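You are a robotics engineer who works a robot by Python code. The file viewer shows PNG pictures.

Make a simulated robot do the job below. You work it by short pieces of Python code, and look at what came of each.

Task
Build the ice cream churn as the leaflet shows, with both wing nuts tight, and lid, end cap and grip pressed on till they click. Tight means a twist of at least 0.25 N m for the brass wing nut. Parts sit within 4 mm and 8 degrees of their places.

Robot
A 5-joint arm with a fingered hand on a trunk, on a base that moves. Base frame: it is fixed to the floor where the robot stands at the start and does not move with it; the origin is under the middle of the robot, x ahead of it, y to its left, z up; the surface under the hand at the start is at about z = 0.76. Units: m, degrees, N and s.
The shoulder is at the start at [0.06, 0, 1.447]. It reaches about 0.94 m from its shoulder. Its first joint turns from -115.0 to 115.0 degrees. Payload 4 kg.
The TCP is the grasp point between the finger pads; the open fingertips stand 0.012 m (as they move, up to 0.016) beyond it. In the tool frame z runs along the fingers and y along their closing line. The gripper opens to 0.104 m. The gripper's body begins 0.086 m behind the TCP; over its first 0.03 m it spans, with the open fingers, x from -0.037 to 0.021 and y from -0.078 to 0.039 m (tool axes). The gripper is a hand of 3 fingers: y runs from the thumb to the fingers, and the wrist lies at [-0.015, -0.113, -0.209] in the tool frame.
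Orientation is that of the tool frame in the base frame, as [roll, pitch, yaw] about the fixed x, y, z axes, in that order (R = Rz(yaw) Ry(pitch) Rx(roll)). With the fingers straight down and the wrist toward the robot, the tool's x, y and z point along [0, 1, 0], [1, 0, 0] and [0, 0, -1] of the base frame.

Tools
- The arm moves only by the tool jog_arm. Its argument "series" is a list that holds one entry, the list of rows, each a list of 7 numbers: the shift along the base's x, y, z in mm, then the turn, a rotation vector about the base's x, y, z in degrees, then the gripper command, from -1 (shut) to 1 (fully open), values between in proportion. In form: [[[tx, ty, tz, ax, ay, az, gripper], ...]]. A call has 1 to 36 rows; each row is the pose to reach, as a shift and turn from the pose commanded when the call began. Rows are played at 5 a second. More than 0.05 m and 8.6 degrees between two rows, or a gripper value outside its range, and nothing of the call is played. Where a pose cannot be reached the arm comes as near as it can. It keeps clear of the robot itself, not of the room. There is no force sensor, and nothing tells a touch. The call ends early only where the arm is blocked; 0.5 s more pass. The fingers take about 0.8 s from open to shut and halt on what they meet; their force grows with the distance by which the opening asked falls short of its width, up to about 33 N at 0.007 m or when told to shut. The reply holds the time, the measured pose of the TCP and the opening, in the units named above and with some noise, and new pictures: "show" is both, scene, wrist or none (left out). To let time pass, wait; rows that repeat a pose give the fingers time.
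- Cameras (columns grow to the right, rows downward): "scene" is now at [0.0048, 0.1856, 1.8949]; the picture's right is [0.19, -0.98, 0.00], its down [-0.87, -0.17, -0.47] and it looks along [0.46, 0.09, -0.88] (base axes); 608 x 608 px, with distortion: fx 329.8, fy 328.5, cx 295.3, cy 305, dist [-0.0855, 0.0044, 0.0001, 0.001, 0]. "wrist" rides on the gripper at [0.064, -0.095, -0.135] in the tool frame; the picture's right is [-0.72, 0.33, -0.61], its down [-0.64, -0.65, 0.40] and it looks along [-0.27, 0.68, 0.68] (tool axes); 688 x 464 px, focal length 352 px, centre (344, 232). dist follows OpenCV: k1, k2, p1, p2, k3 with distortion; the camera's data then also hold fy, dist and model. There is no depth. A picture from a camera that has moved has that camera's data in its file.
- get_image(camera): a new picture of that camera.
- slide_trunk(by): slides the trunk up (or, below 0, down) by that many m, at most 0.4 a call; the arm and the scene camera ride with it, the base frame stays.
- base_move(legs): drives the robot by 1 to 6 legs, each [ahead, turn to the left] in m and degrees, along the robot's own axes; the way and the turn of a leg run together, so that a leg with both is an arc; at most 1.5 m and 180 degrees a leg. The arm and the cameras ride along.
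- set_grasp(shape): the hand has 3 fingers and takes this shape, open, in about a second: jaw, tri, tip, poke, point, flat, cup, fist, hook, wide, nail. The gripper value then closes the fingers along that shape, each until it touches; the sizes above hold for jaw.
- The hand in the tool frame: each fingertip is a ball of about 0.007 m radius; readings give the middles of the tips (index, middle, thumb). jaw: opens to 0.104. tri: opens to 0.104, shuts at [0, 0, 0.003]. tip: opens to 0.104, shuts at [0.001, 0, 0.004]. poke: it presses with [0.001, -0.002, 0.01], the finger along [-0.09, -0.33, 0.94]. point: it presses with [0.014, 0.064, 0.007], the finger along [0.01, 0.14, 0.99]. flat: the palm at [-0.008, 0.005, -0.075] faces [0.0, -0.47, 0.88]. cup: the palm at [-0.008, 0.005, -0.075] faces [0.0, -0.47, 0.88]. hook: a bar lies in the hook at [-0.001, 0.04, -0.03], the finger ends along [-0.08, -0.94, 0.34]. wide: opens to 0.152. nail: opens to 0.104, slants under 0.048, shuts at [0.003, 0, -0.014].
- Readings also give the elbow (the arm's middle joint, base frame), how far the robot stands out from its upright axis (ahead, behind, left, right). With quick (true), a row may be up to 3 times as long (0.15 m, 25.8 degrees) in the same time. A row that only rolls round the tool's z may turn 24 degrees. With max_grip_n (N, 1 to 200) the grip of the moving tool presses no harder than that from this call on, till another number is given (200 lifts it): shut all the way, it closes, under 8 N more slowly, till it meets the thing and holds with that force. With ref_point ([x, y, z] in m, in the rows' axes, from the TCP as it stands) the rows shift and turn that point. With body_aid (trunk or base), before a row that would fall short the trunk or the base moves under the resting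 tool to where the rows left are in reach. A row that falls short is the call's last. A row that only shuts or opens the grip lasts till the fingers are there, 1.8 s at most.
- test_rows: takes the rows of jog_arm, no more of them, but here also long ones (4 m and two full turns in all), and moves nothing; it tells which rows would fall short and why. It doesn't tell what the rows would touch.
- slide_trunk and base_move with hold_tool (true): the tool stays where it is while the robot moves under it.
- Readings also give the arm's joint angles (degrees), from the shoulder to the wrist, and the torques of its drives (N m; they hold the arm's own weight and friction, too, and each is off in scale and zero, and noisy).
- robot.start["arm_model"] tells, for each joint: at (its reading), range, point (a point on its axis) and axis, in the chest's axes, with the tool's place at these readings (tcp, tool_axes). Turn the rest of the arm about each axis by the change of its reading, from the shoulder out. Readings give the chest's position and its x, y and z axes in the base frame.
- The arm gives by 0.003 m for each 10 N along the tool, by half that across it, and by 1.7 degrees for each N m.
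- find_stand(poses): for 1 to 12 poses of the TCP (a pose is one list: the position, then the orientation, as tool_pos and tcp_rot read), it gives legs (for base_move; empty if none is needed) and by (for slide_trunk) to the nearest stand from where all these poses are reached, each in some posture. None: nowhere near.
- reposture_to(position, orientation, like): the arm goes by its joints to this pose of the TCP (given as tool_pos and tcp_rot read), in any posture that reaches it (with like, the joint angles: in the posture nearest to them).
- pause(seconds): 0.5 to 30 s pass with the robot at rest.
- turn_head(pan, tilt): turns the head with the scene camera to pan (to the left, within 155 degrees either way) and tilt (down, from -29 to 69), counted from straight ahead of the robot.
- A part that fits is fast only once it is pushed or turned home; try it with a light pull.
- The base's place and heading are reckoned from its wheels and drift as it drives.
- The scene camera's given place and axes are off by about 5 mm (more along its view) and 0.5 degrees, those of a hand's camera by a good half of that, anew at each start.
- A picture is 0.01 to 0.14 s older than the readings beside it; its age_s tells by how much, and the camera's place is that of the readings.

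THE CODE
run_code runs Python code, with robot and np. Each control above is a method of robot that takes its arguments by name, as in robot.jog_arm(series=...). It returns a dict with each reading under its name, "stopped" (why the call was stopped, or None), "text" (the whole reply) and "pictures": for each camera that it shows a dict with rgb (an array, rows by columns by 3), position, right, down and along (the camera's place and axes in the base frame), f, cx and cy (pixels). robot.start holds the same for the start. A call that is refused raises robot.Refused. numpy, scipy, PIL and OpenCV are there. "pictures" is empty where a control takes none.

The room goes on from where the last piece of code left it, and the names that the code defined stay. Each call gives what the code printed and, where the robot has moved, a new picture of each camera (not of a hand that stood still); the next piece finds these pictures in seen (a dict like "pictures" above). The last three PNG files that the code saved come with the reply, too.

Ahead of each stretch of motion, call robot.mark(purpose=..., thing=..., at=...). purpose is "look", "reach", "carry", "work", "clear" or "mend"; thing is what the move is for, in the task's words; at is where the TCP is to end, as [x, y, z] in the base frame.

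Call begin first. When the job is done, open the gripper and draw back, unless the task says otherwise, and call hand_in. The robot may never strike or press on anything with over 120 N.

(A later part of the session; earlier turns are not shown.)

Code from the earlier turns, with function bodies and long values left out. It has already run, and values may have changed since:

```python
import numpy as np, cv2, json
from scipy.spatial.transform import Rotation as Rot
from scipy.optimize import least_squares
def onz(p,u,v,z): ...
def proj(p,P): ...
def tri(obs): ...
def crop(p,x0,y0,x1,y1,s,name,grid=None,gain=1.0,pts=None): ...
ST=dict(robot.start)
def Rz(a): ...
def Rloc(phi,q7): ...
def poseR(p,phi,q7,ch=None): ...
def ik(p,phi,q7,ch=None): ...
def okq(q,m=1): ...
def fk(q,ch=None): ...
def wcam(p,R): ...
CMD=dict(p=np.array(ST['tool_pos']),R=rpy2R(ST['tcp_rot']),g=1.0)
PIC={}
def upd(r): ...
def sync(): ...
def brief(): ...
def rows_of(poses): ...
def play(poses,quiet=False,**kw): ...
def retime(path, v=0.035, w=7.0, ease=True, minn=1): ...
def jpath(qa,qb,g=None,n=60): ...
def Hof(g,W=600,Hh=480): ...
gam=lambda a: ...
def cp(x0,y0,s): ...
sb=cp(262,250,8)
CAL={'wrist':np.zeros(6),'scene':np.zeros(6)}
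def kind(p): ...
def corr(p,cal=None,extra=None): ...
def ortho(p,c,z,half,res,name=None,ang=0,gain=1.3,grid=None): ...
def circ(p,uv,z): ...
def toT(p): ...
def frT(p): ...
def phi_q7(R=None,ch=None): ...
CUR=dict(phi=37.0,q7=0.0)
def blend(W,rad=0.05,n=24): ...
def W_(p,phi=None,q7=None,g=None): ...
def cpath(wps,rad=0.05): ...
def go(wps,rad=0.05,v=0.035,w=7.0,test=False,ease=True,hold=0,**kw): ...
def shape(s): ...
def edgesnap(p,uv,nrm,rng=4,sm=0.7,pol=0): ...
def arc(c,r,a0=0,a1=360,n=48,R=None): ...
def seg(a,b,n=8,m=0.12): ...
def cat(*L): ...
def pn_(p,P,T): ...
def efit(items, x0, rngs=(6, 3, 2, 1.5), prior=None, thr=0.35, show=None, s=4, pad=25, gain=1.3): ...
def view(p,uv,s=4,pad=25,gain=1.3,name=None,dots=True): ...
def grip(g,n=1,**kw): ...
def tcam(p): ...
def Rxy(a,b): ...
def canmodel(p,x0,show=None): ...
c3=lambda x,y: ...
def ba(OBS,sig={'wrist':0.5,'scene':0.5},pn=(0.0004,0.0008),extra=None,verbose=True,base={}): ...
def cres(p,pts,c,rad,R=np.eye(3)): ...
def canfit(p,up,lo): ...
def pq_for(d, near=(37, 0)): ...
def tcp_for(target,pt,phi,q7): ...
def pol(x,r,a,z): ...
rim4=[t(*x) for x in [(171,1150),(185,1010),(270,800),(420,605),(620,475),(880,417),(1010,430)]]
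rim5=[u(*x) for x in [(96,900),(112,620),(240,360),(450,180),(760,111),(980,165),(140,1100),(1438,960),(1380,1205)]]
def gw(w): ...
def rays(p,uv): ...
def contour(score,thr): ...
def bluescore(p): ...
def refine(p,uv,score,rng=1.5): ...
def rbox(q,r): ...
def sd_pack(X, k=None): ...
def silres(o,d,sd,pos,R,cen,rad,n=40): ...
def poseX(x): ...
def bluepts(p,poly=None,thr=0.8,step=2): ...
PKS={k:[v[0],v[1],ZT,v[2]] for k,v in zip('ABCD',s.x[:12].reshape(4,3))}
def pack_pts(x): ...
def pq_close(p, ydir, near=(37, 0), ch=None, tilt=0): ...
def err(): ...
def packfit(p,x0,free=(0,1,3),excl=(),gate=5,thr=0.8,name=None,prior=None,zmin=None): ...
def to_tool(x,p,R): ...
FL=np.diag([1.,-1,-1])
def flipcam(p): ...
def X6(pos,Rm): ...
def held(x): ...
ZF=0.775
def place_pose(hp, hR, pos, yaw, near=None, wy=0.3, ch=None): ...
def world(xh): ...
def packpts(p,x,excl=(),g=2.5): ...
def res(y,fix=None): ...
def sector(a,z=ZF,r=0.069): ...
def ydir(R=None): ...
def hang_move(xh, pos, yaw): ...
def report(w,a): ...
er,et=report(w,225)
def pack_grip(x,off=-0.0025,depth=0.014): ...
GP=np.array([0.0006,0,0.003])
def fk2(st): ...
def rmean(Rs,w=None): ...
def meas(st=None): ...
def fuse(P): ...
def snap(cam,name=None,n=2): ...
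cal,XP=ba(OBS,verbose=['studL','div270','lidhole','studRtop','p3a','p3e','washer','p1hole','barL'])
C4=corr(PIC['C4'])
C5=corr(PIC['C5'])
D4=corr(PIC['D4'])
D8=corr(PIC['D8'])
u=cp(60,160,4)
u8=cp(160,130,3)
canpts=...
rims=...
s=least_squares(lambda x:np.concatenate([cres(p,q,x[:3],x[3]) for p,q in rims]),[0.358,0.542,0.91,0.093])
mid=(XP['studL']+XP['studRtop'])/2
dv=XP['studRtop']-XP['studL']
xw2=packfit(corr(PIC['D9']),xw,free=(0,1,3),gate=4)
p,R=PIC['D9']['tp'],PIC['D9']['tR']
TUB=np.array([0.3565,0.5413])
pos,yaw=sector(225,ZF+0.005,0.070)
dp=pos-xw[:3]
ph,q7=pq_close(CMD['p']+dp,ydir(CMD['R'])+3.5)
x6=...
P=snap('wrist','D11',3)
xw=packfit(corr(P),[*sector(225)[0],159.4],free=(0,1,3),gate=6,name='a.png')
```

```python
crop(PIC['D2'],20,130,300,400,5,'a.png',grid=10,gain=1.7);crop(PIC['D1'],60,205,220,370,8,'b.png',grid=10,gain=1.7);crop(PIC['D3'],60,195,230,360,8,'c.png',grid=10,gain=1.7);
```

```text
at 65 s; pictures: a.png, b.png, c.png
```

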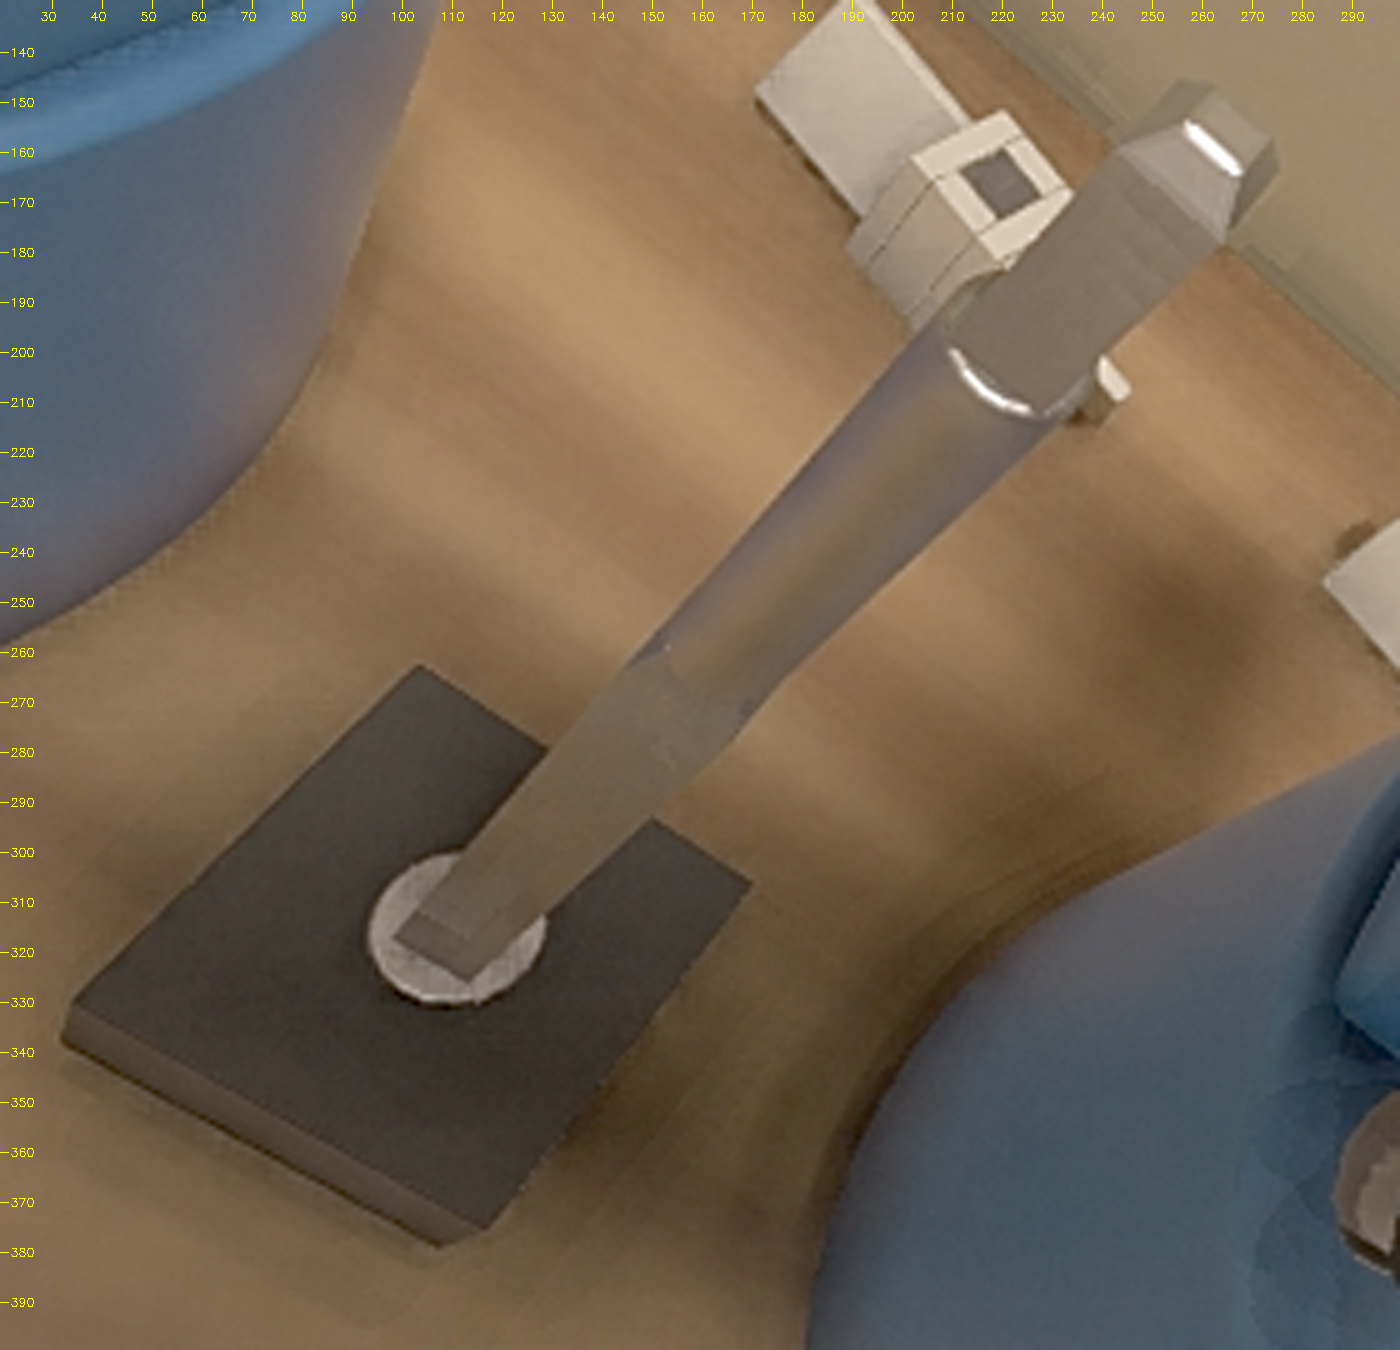

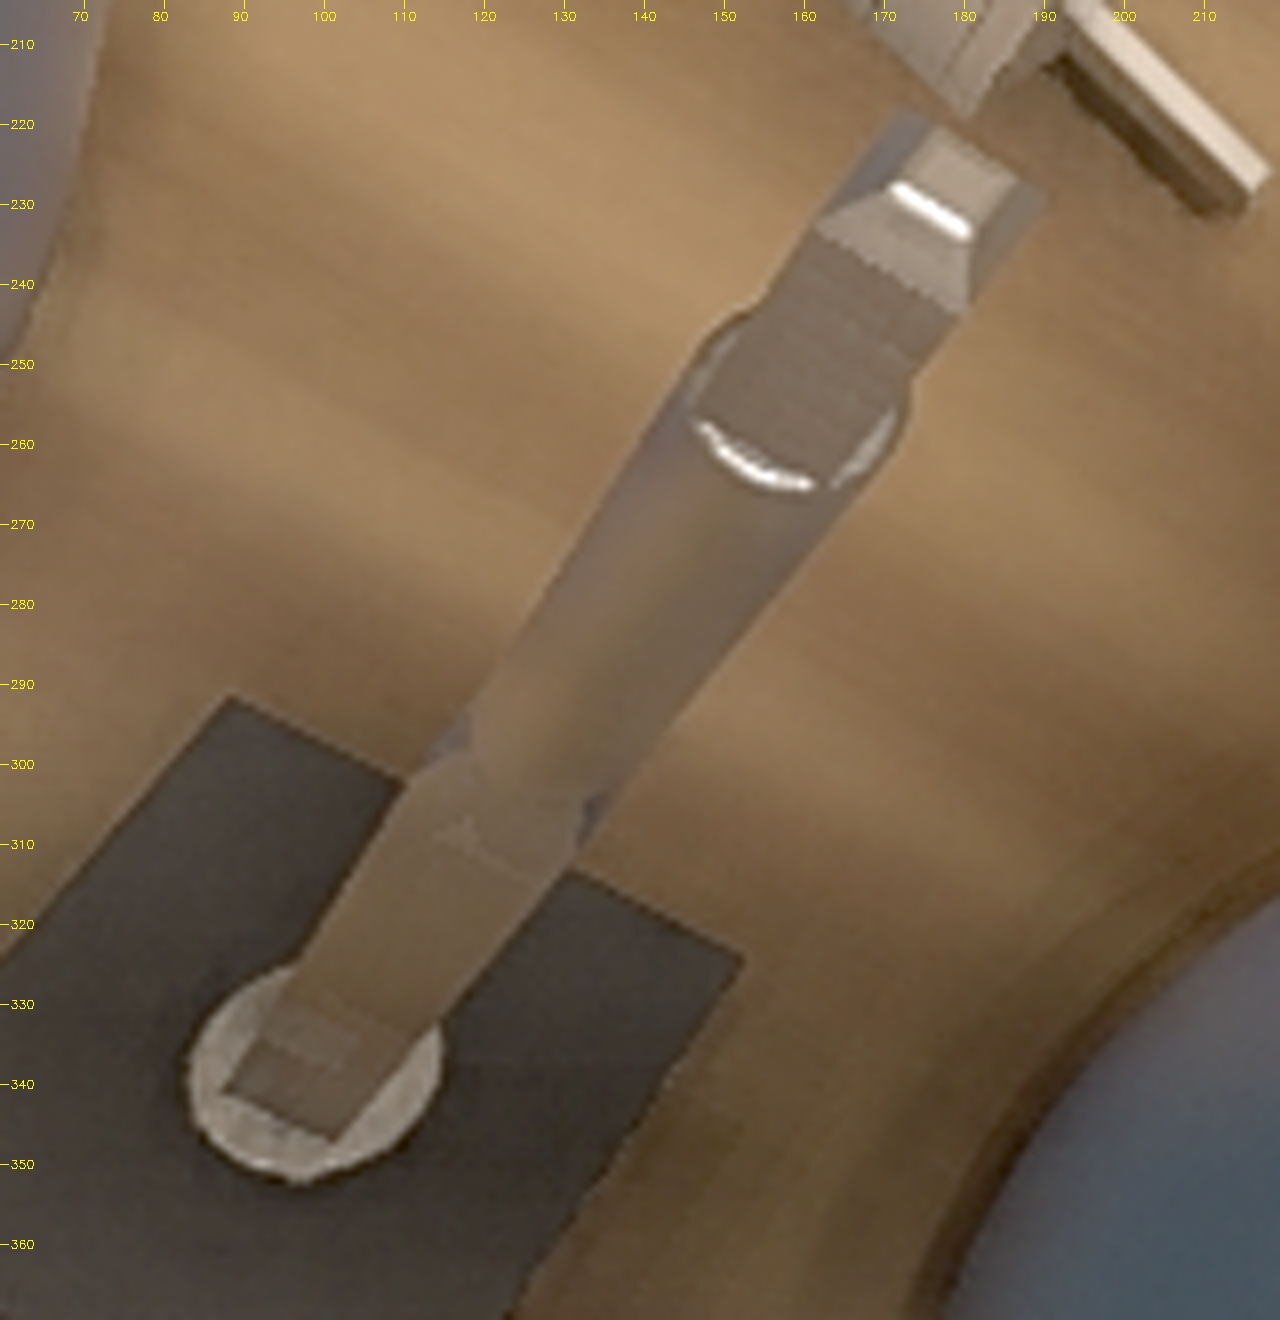

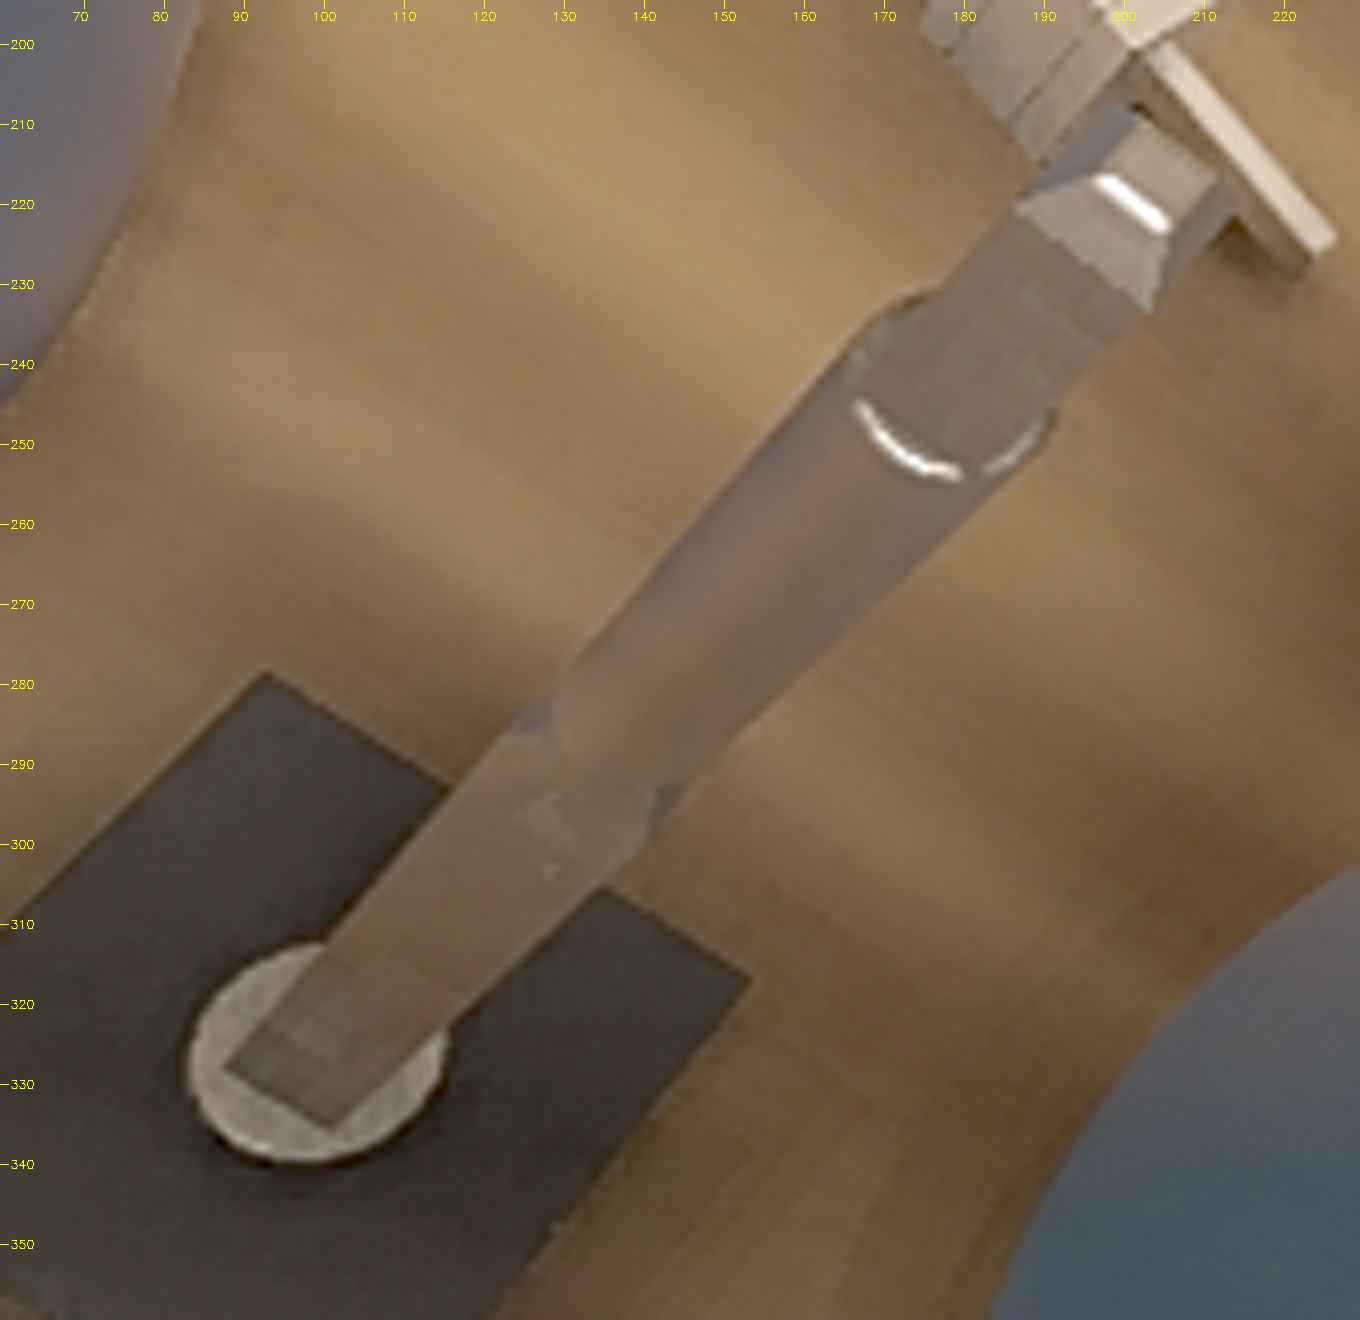

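```python
e2=cp(20,130,5);e1=cp(60,205,8);e3=cp(60,195,8)
D1,D2,D3=[corr(PIC[n]) for n in('D1','D2','D3')];S=corr(PIC['S1'])
SH={}
for k,(a1,a2,a3,s_) in {'top':((957,185),(1228,128),(1160,175),sb(603,207)),'chL':((817,230),(1120,150),(1016,205),None),'chR':((964,315),(1225,237),(1152,312),None),'sq2L':((415,778),(632,672),(502,742),None),'footL':((222,1088),(392,936),(222,1068),None),'footR':((333,1142),(470,982),(333,1130),None),'collar':((316,1072),(458,927),(318,1050),sb(562,421)),'round':((800,395),(1020,340),(950,385),None),'plateBL':((230,695),(418,664),(266,671),sb(506,384)),'plateBR':((745,960),(753,883),(752,979),sb(609,384))}.items():
    o=[(D1,*e1(*a1)),(D2,*e2(*a2)),(D3,*e3(*a3))]+([(S,*s_)] if s_ else [])
    SH[k],e=tri(o);print(k,SH[k],e)
for p,e_,L,R_ in[(D1,e1,(817,230),(964,315)),(D2,e2,(1120,150),(1225,237)),(D3,e3,(1016,205),(1152,312))]:
    v=onz(p,*e_(*L),SH['chL'][2])-onz(p,*e_(*R_),SH['chL'][2]);print(np.linalg.norm(v),np.degrees(np.arctan2(v[1],v[0])))
for p,e_,L,R_ in[(D1,e1,(222,1088),(333,1142)),(D2,e2,(392,936),(470,982)),(D3,e3,(222,1068),(333,1130))]:
    v=onz(p,*e_(*L),SH['collar'][2])-onz(p,*e_(*R_),SH['collar'][2]);print(np.linalg.norm(v),np.degrees(np.arctan2(v[1],v[0])))
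print(circ(D3,[e3(*q) for q in[(186,1060),(210,990),(310,942),(448,1040),(410,1125),(300,1163),(210,1125)]],SH['collar'][2]))
print(circ(D3,[e3(*q) for q in[(845,375),(875,320),(930,288),(1058,415),(1035,462),(950,487),(880,452)]],SH['round'][2]))
print(tri([(D2,*e2(490,1228)),(D1,*cp(0,60,3)(320,987))]),tri([(D2,*e2(442,1247)),(D1,*cp(0,60,3)(312,998))]))
xC=packfit(D3,PKS['C']);xC2=packfit(D2,PKS['C']);xC3=packfit(S,PKS['C'],gate=3,thr=0.75)
```

```text
top [0.6097 0.1527 0.9756] [array([-1. , -2.4]), array([-4. ,  1.8]), array([-0.4, -3.2]), array([0.6, 0.1])]
chL [0.6021 0.1537 0.9779] [array([-1.1,  0.3]), array([0.3, 0.8]), array([ 0.9, -0.8])]
chR [0.6033 0.1473 0.9785] [array([-1.1,  0.8]), array([0.4, 1.1]), array([ 0.7, -1.5])]
sq2L [0.5992 0.1546 0.9006] [array([-0.2,  0.3]), array([-0.6, -0.2]), array([ 0.7, -0.1])]
footL [0.6015 0.1558 0.7915] [array([-0.7,  0.6]), array([-0.2,  0.6]), array([ 0.9, -1.1])]
footR [0.6025 0.146  0.7969] [array([-0.4,  0.5]), array([-0.3,  0.4]), array([ 0.7, -0.9])]
collar [0.6067 0.1519 0.7923] [array([-0.8, -0.1]), array([-0.2,  0.7]), array([ 0.8, -0.5]), array([0., 0.])]
round [0.6061 0.1516 0.9562] [array([-1.3,  0.6]), array([0.3, 1. ]), array([ 1.1, -1.2])]
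plateBL [0.6265 0.1819 0.7844] [array([-0.5,  0.8]), array([-0.1,  1. ]), array([ 0.8, -0.4]), array([-0.2, -0.2])]
plateBR [0.6399 0.1328 0.7771] [array([-0. ,  0.2]), array([-0.5,  1.2]), array([ 0.9, -0.5]), array([-0.2, -0.1])]
0.006383141634112725 104.13984569263013
0.006419245202487354 105.31259512045291
0.006626797441047783 101.56012773356211
0.009674717063908435 101.43612848986763
0.010052726610598603 103.09147979423506
0.009891137688328562 103.58115466661963
(array([0.6064, 0.1519, 0.0094]), array([-0.1,  0.3, -0.1, -0.2,  0.2, -0. , -0.1]))
(array([0.6056, 0.1512, 0.0048]), array([-0. , -0.2,  0.2, -0.1,  0. ,  0.1, -0. ]))
(array([0.5844, 0.1244, 0.8124]), [array([-0.1, -1.1]), array([0.2, 0.9])]) (array([0.5912, 0.1217, 0.745 ]), [array([0., 0.]), array([-0., -0.])])
pack [  0.6077   0.2249   0.76   277.2203] tilt [0. 0.] n 192 med 0.55 sd [0.0002 0.0002 0.4319]
pack [  0.6088   0.2255   0.76   273.7714] tilt [0. 0.] n 125 med 0.17 sd [0.0001 0.0002 0.3121]
pack [  0.611    0.2251   0.76   272.8256] tilt [0. 0.] n 49 med 0.18 sd [0.0017 0.0007 1.1113]
at 65 s; pictures: none, as the robot has not moved
```

```python
ZT=0.761
xC=np.array([0.6085,0.2252,ZT,275.0,0,0]);G=pack_grip(xC)
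ph,q7=pq_close(G,xC[3]-270);p1=tcp_for(G,GP,ph,q7);print(ph,q7,p1)
robot.mark(purpose='reach',thing='ice pack',at=p1.tolist())
go([np.array([0.31,0.56,1.05]),W_([0.58,0.27,1.06],ph,q7),W_(p1+[0,0,0.07]),W_(p1+[0,0,0.035])],rad=[0.05,0.08,0.02],hold=1)
P=snap('wrist','E1',2);snap('scene','S5',4)
xC=packfit(corr(P),xC,gate=5,name='a.png')
xB=packfit(corr(P),[*PKS['B'][:2],ZT,PKS['B'][3]],gate=6,name='b.png')
```

```text
38.54806305442874 18.970357312317365 [0.6084 0.2265 0.9158]
t 69.2 tcp [0.6083 0.2259 0.9495] err mm [-0.  -0.6 -1.3] rot [-0.1  0.2 -0. ] w 0.0479 q [-19.9  77.5  87.3 -23.1  19. ] phi 38.3 tq [  0.1  -19.44  -2.54  -0.83   0.03] ch [-0.0002, -0.0002, 1.447] stop None
pack [  0.6075   0.2251   0.761  273.2539] tilt [0. 0.] n 234 med 0.47 sd [0.0002 0.0001 0.1846]
pack [  0.667    0.3516   0.761  235.8778] tilt [0. 0.] n 298 med 0.26 sd [0.0002 0.0001 0.2456]
at 69 s; pictures: scene, wrist, a.png, b.png
```

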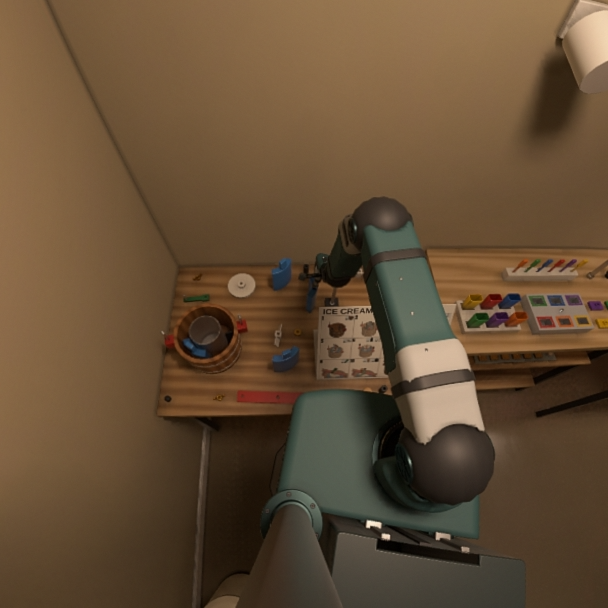

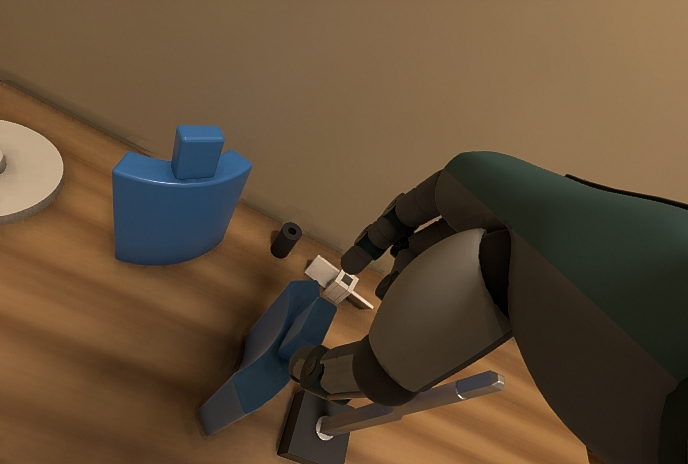

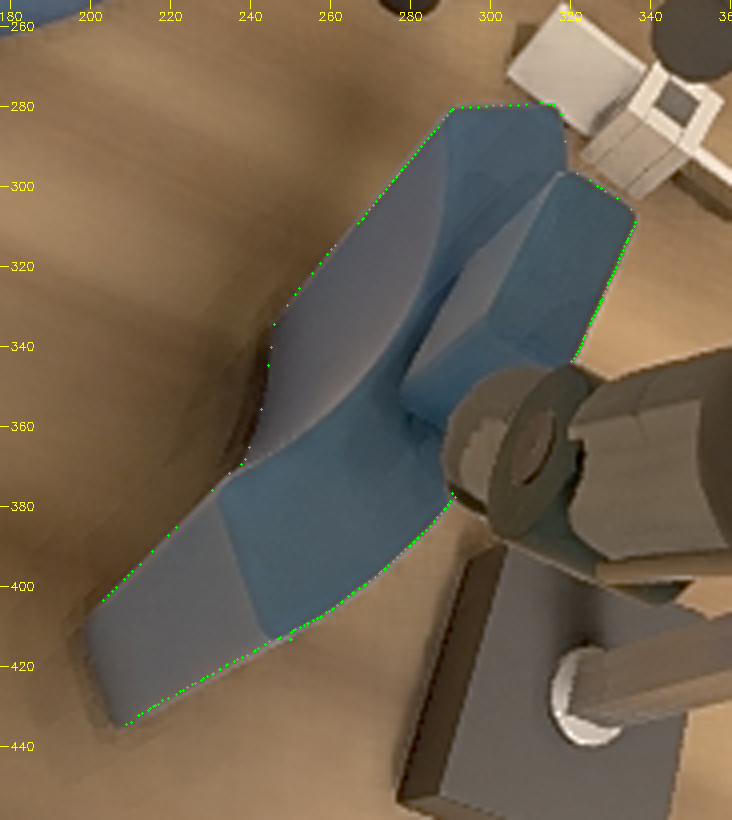

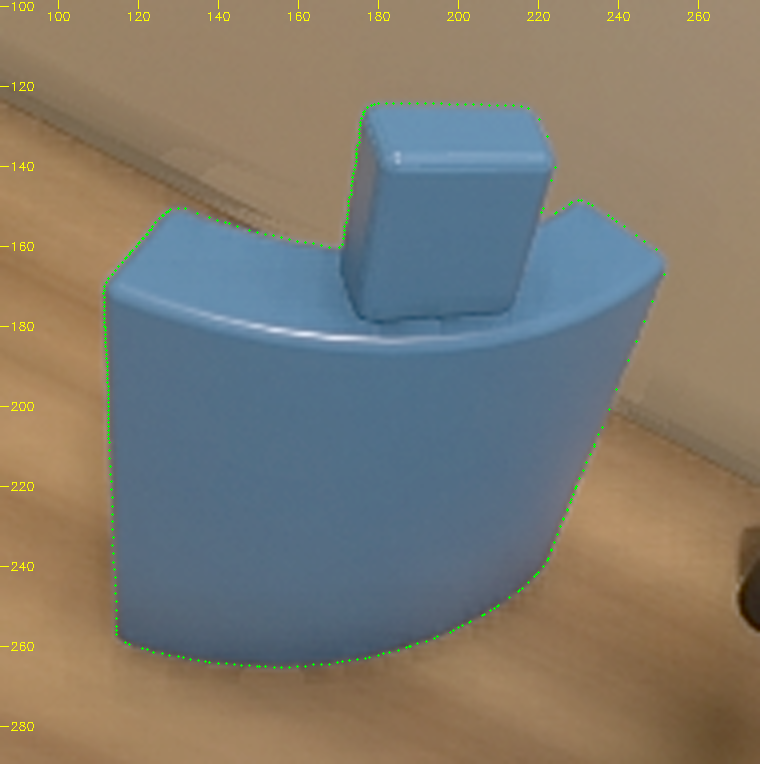

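```python
G=pack_grip(xC,-0.0022);ph,q7=pq_close(G,xC[3]-270+1);p1=tcp_for(G,GP+[0,-0.0008,0],ph,q7);print(ph,q7,p1)
go([W_(p1+[0,0,0.015],ph,q7),W_(p1,g=gw(0.044))],rad=0.008,v=0.012,hold=1)
p,R=meas();print('grip point in tool',R.T@(G-p))
grip(-1,max_grip_n=14);print(ST['fingertips'])
robot.mark(purpose='carry',thing='ice pack',at=[0.421,0.517,0.93])
go([CMD['p']+[0,0,0.035]],v=0.02);print(ST['fingertips'])
P=snap('wrist','E2',2)
pos,Rm=to_tool(xC,p,R);xh=packfit(flipcam(P),X6(FL@pos,FL@Rm),free=range(6),gate=10,name='a.png');w=world(xh);print(w[:4],np.degrees(w[4:]))
```

```text
38.708641717483324 19.902914402269214 [0.6083 0.2262 0.9158]
t 70.5 tcp [0.6086 0.2262 0.9152] err mm [ 0.3  0.  -0.6] rot [-0.3  0.2  0.2] w 0.0442 q [-19.9  83.3  81.8 -23.6  19.6] phi 38.5 tq [  0.48 -20.51  -1.93  -0.84  -0.04] ch [-0.0002, -0.0003, 1.4471] stop None
grip point in tool [ 0.0007 -0.0011  0.0024]
t 72.2 tcp [0.6086 0.2263 0.9151] err mm [ 0.3  0.1 -0.7] rot [-0.3  0.2  0.2] w 0.0238 q [-19.9  83.3  81.8 -23.6  19.6] phi 38.5 tq [  0.42 -19.84  -2.18  -0.87   0.01] ch [-0.0002, -0.0001, 1.447] stop None
[[-0.0005, 0.0176, 0.004], [-0.0081, -0.0046, -0.0525], [-0.001, -0.0195, 0.0028]]
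t 73.4 tcp [0.6084 0.2263 0.9506] err mm [ 0.1  0.1 -0.2] rot [-0.3  0.2  0.2] w 0.0228 q [-19.9  77.4  87.5 -23.4  19.6] phi 38.5 tq [  0.11 -21.1   -3.35  -0.99   0.04] ch [0.0, -0.0001, 1.447] stop None
[[-0.0005, 0.0176, 0.004], [-0.0074, -0.0031, -0.0582], [-0.001, -0.0195, 0.0028]]
pack [ -0.036    0.001   -0.1529 178.8819] tilt [ 0.2372 12.6117] n 330 med 0.27 sd [0.0002 0.0002 0.0006 0.1137 0.0032 0.0014]
[  0.6071   0.2229   0.7936 -86.7373] [-0.586  0.373]
at 73 s; pictures: scene, wrist, a.png
```

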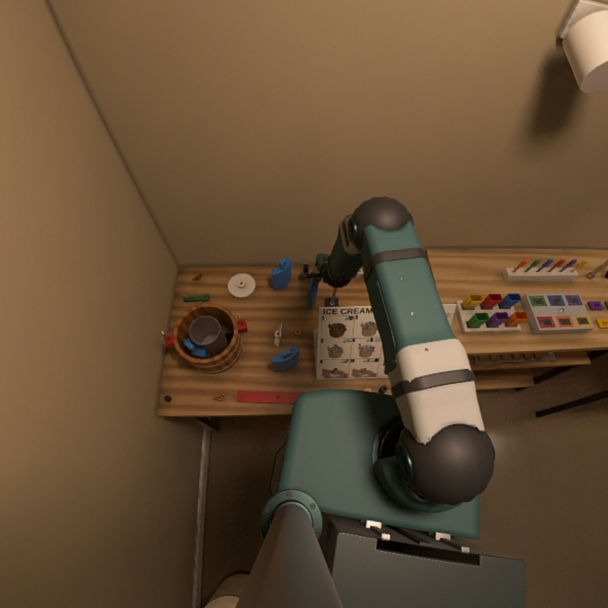

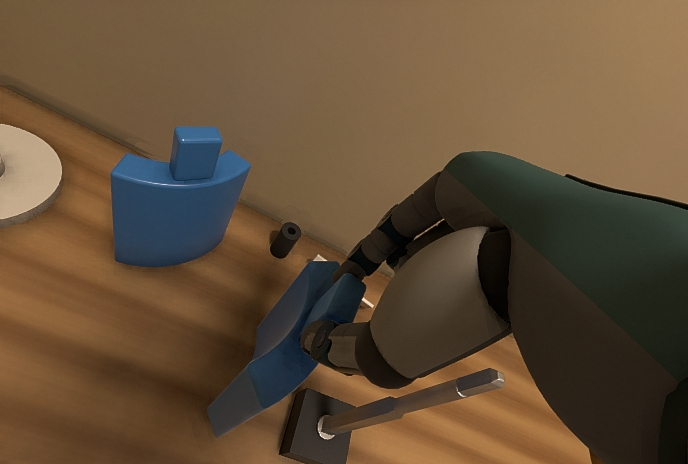

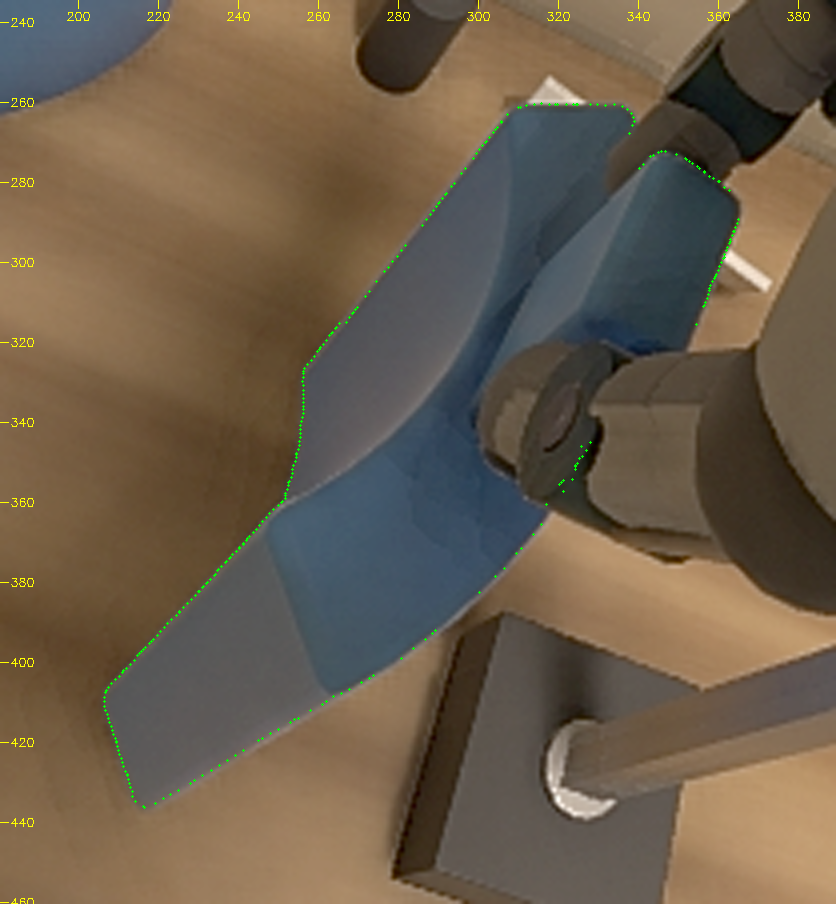

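```python
def hang_move(w,pos,yaw,near=None):
    p,R=meas();dy=(yaw-w[3]+180)%360-180
    G=pos+Rz(dy)@(p+R@GP-w[:3]);ph,q7=pq_close(G,ydir()+dy,near or (CUR['phi'],CUR['q7']),tilt=np.degrees(np.arcsin(-CMD['R'][2,1])))
    print('turn %.1f phi %.1f q7 %.1f'%(dy,ph,q7));return tcp_for(G,GP,ph,q7),ph,q7
def hang_guess(w,p0,R0):
    p,R=meas();dy=ydir(R)-ydir(R0);pos,Rm=poseX(w);return X6(p+R@GP+Rz(dy)@(pos-p0-R0@GP),Rz(dy)@Rm)
p0,R0_=meas();p1,ph,q7=hang_move(w,*sector(45,0.94,0.070))
go([np.array([0.605,0.23,1.15]),W_([p1[0]+0.02,p1[1]-0.03,1.15],ph,q7),W_(p1+[0,0,0.02]),W_(p1)],rad=[0.07,0.03,0.01],v=0.03,w=5,hold=2)
print(ST['fingertips'])
P=snap('wrist','E3',2)
w=packfit(corr(P),hang_guess(w,p0,R0_),free=range(6),gate=12,name='a.png');report(w,45)
crop(P,60,160,420,464,4,'b.png',grid=20,gain=2,pts=proj(corr(P),np.vstack([pack_pts(w),arc([*TUB,0.9245],0.05)[0],arc([*TUB,0.9095],0.0935)[0]])));
```

```text
turn 66.1 phi 38.6 q7 -19.3
t 78.5 tcp [0.4175 0.5211 1.0964] err mm [-0.7  1.5 -0.9] rot [-0.1  0.   0.1] w 0.0228 q [-55.3  58.1  92.3  -8.9 -19.2] phi 38.5 tq [  0.13 -21.89  -4.19  -1.11   0.04] ch [-0.0002, 0.0003, 1.447] stop None
[[-0.0005, 0.0176, 0.004], [-0.0084, -0.0016, -0.0593], [-0.001, -0.0195, 0.0028]]
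pack [  0.4472   0.5092   0.9439 -20.3261] tilt [ -3.606  -10.4397] n 301 med 0.17 sd [0.0002 0.0002 0.0004 0.1579 0.0021 0.0024]
radial 27.3 tang 1.8 height 168.9 mm, yaw 0.3, lean out -11.0 tang -0.3 deg
at 78 s; pictures: scene, wrist, a.png, b.png
```

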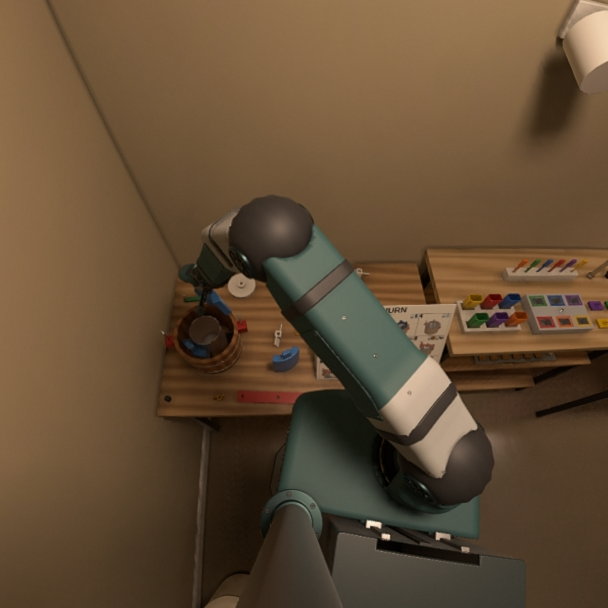

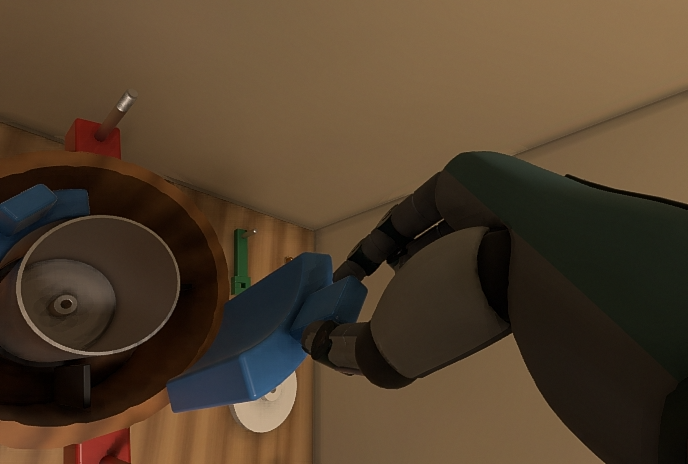

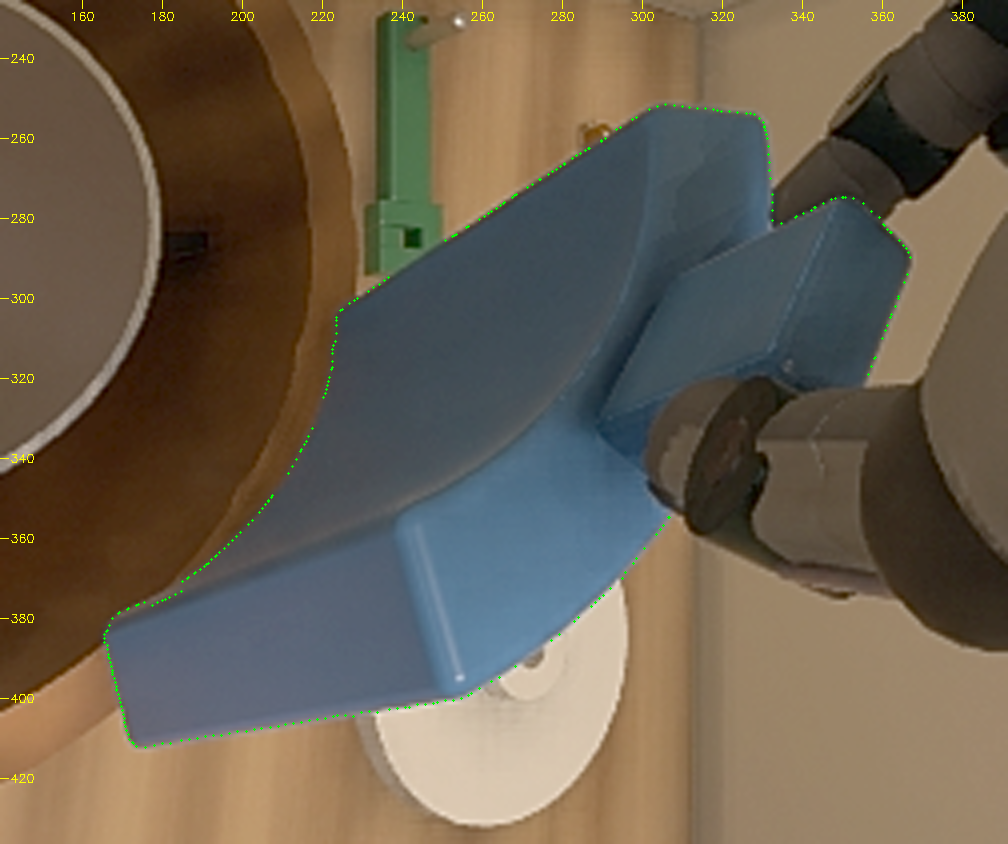

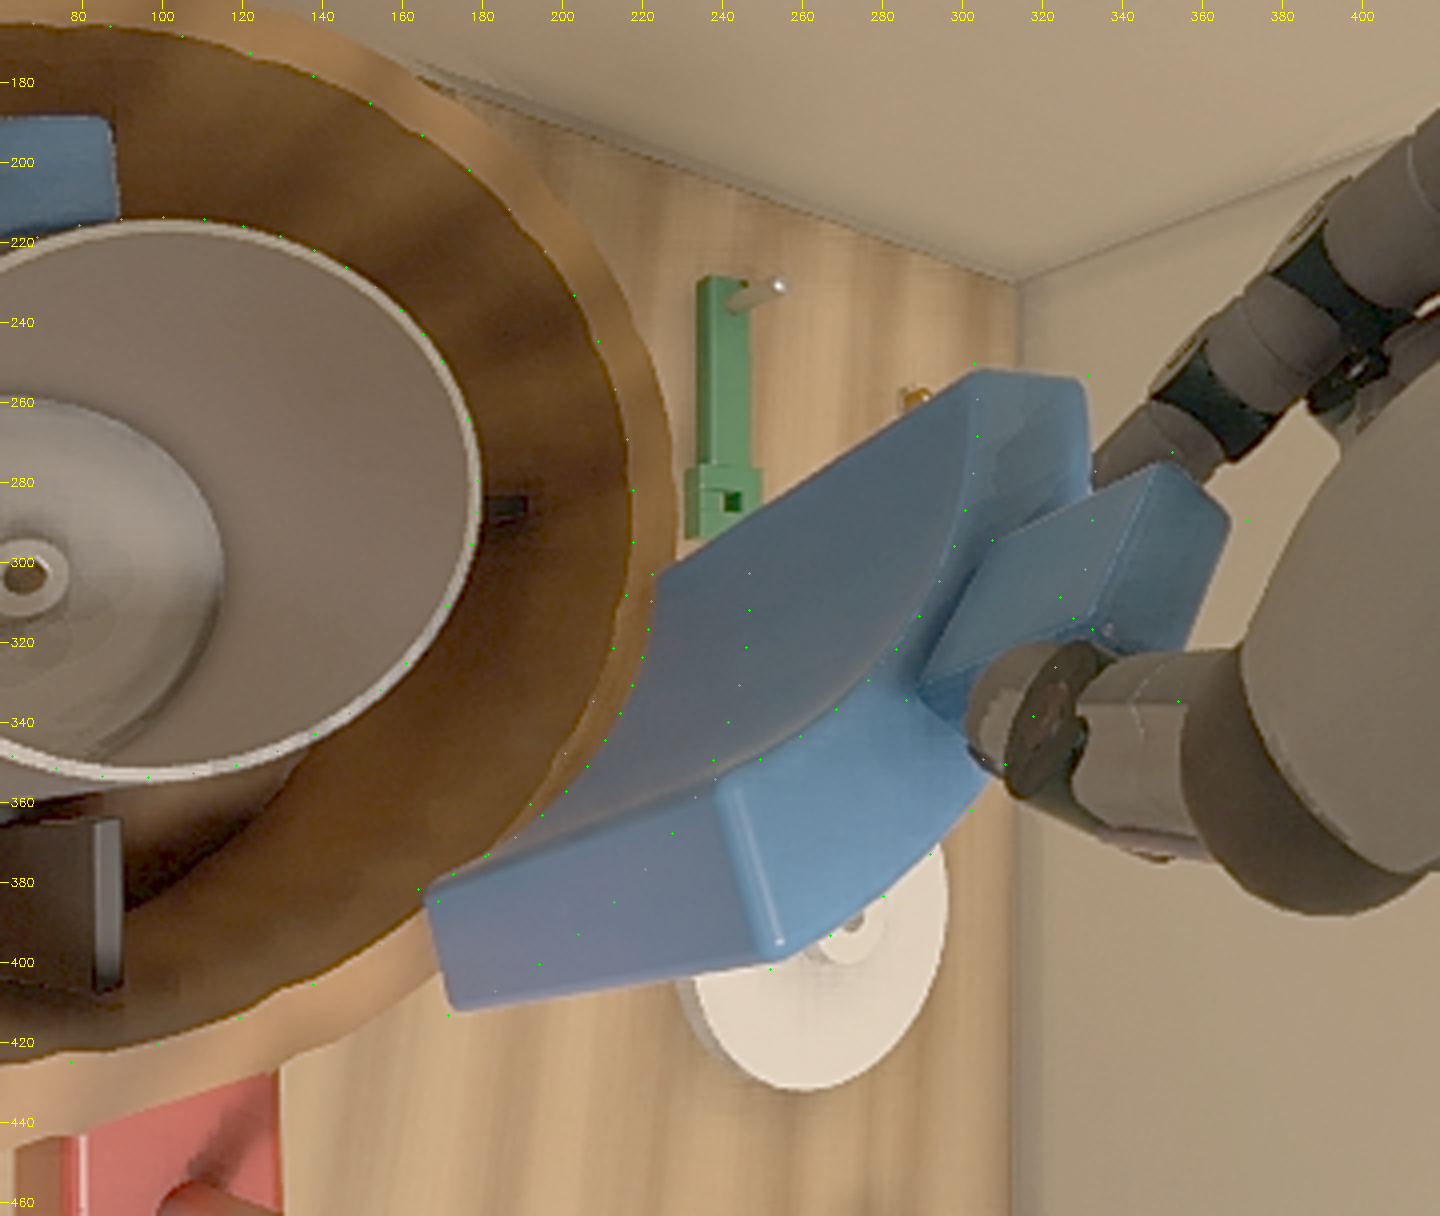

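```python
def theta(R): return np.degrees(np.arcsin(R[2,0]))
def pq_theta(th):
    return pq_for([-np.sin(np.radians(th)),0,np.cos(np.radians(th))],(CUR['phi'],CUR['q7']))
th=theta(CMD['R']);print(th)
G=CMD['p']+CMD['R']@GP;ph0,q70=CUR['phi'],CUR['q7'];ph,q7=pq_theta(th+np.sign(th)*11.5);print(ph,q7)
go([W_(tcp_for(G,GP,ph,q7),ph,q7),W_(tcp_for(G,GP,ph0,q70),ph0,q70)],rad=0,w=3.5,hold=2)
P=snap('wrist','E4',2)
g=w.copy();g[:2]=sector(45)[0][:2];g[2]=0.941;g[4:]=0
w=packfit(corr(P),g,free=range(6),gate=14,name='a.png');er,et=report(w,45)
```

```text
-11.892561273116865
42.86039091005801 -35.72091883112373
t 81.3 tcp [0.4171 0.5202 1.0964] err mm [-1.1  0.6 -0.9] rot [ 0.  -0.1  0.2] w 0.0228 q [-55.3  58.   92.8  -9.5 -19.4] phi 38.7 tq [  0.46 -21.36  -3.99  -1.16   0.  ] ch [-0.0001, 0.0002, 1.447] stop None
pack [  0.3997   0.5076   0.954  -27.311 ] tilt [-1.1806  6.4594] n 117 med 0.26 sd [0.0008 0.001  0.0009 0.4778 0.0073 0.0047]
radial -16.7 tang -16.4 height 179.0 mm, yaw -6.7, lean out 5.6 tang 3.4 deg
at 81 s; pictures: scene, wrist, a.png
```

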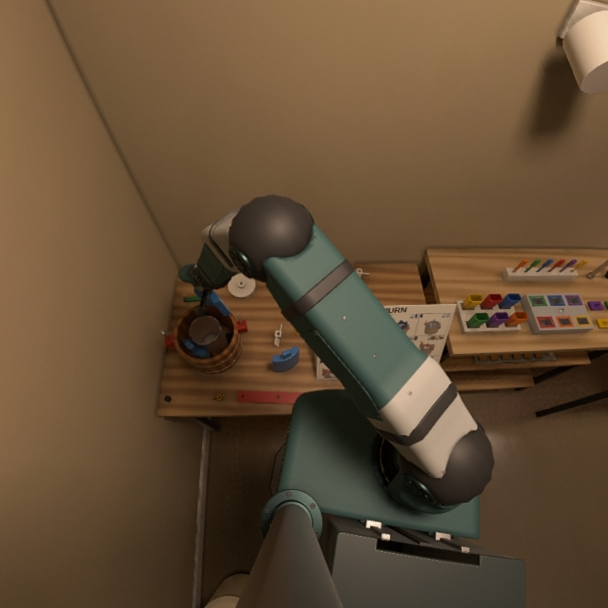

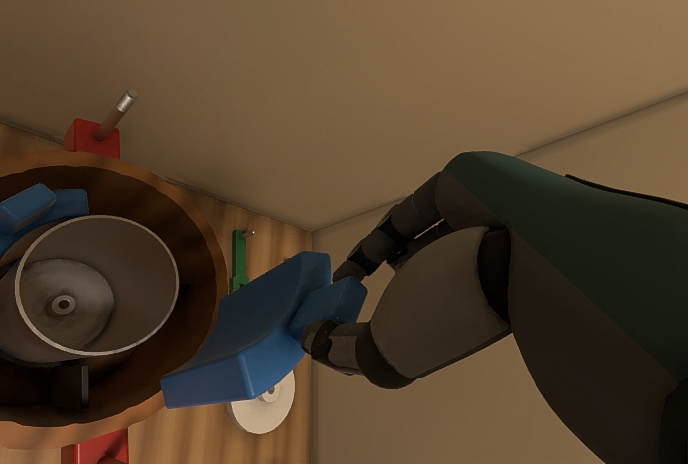

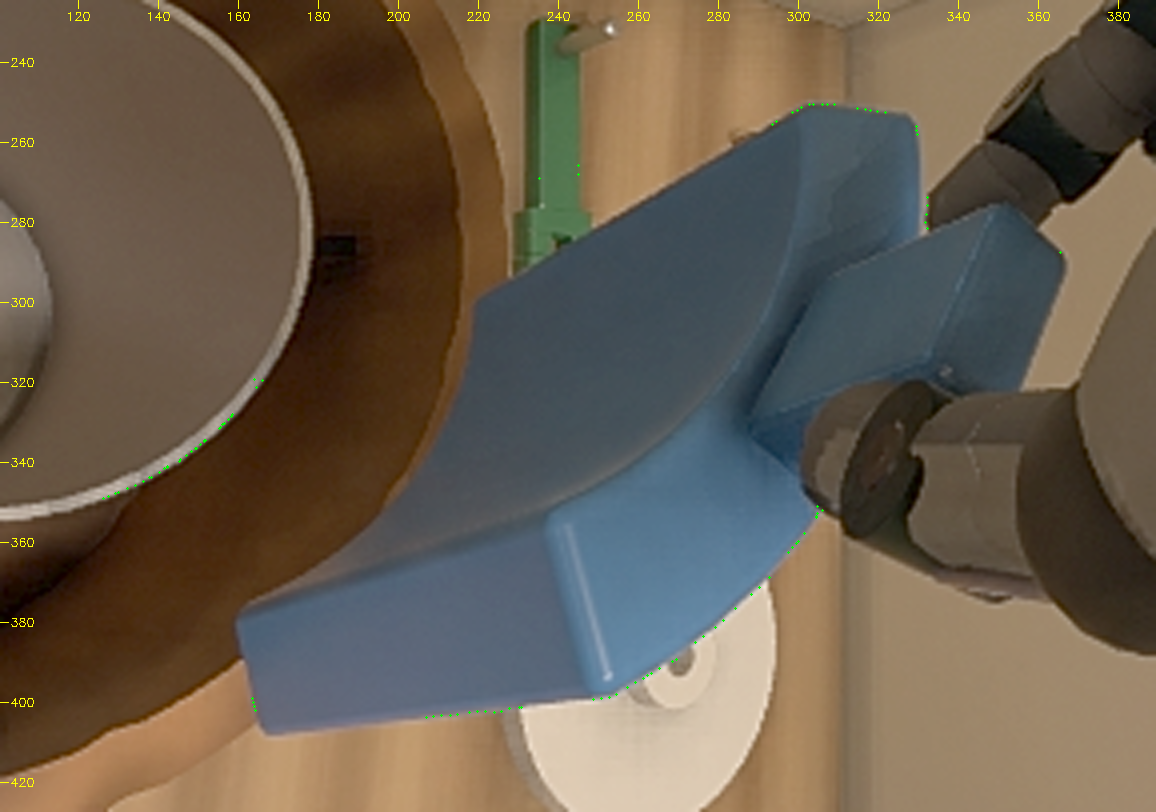

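```python
def swing(w,ang,p=None,R=None):
    if p is None: p,R=meas()
    pos,Rm=poseX(w);Q=Rot.from_rotvec(R[:,1]*np.radians(ang)).as_matrix();G=p+R@GP;return X6(G+Q@(pos-G),Q@Rm)
def hangfit(P,w,angs=np.arange(-16,17,1.0),**kw):
    c=corr(P);uv=bluepts(c,None,0.8,3);bb=proj(c,pack_pts(w));uv=uv[np.all((uv>bb.min(0)-35)&(uv<bb.max(0)+35),1)];o,d=rays(c,uv)
    sc=[np.exp(-(silres(o,d,sd_pack,*poseX(swing(w,a)),np.array([0,0,0.08]),0.10)/2)**2).sum() for a in angs]
    return packfit(c,swing(w,angs[int(np.argmax(sc))]),free=range(6),gate=5,**kw)
wE3=packfit(corr(PIC['E3']),[0.4472,0.5092,0.9439,-20.3,np.radians(-3.6),np.radians(-10.44)],free=range(6))
w=hangfit(PIC['E4'],wE3,name='a.png');er,et=report(w,45)
p,R=meas();pos,Rm=poseX(w)
for f in ST['fingertips']: print(Rm.T@(p+R@f-pos))
```

```text
pack [  0.4472   0.5092   0.9439 -20.3237] tilt [ -3.6062 -10.4305] n 300 med 0.16 sd [0.0002 0.0002 0.0004 0.1573 0.0021 0.0024]
pack [  0.4431   0.5105   0.9429 -20.1991] tilt [-2.9231 -8.8948] n 304 med 0.23 sd [0.0002 0.0002 0.0003 0.1529 0.0019 0.0001]
radial 22.9 tang 1.6 height 167.9 mm, yaw 0.4, lean out -9.3 tang -0.4 deg
[-0.002   0.0187  0.152 ]
[ 0.0032 -0.0003  0.2157]
[-0.001  -0.0184  0.1533]
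at 81 s; pictures: a.png
```

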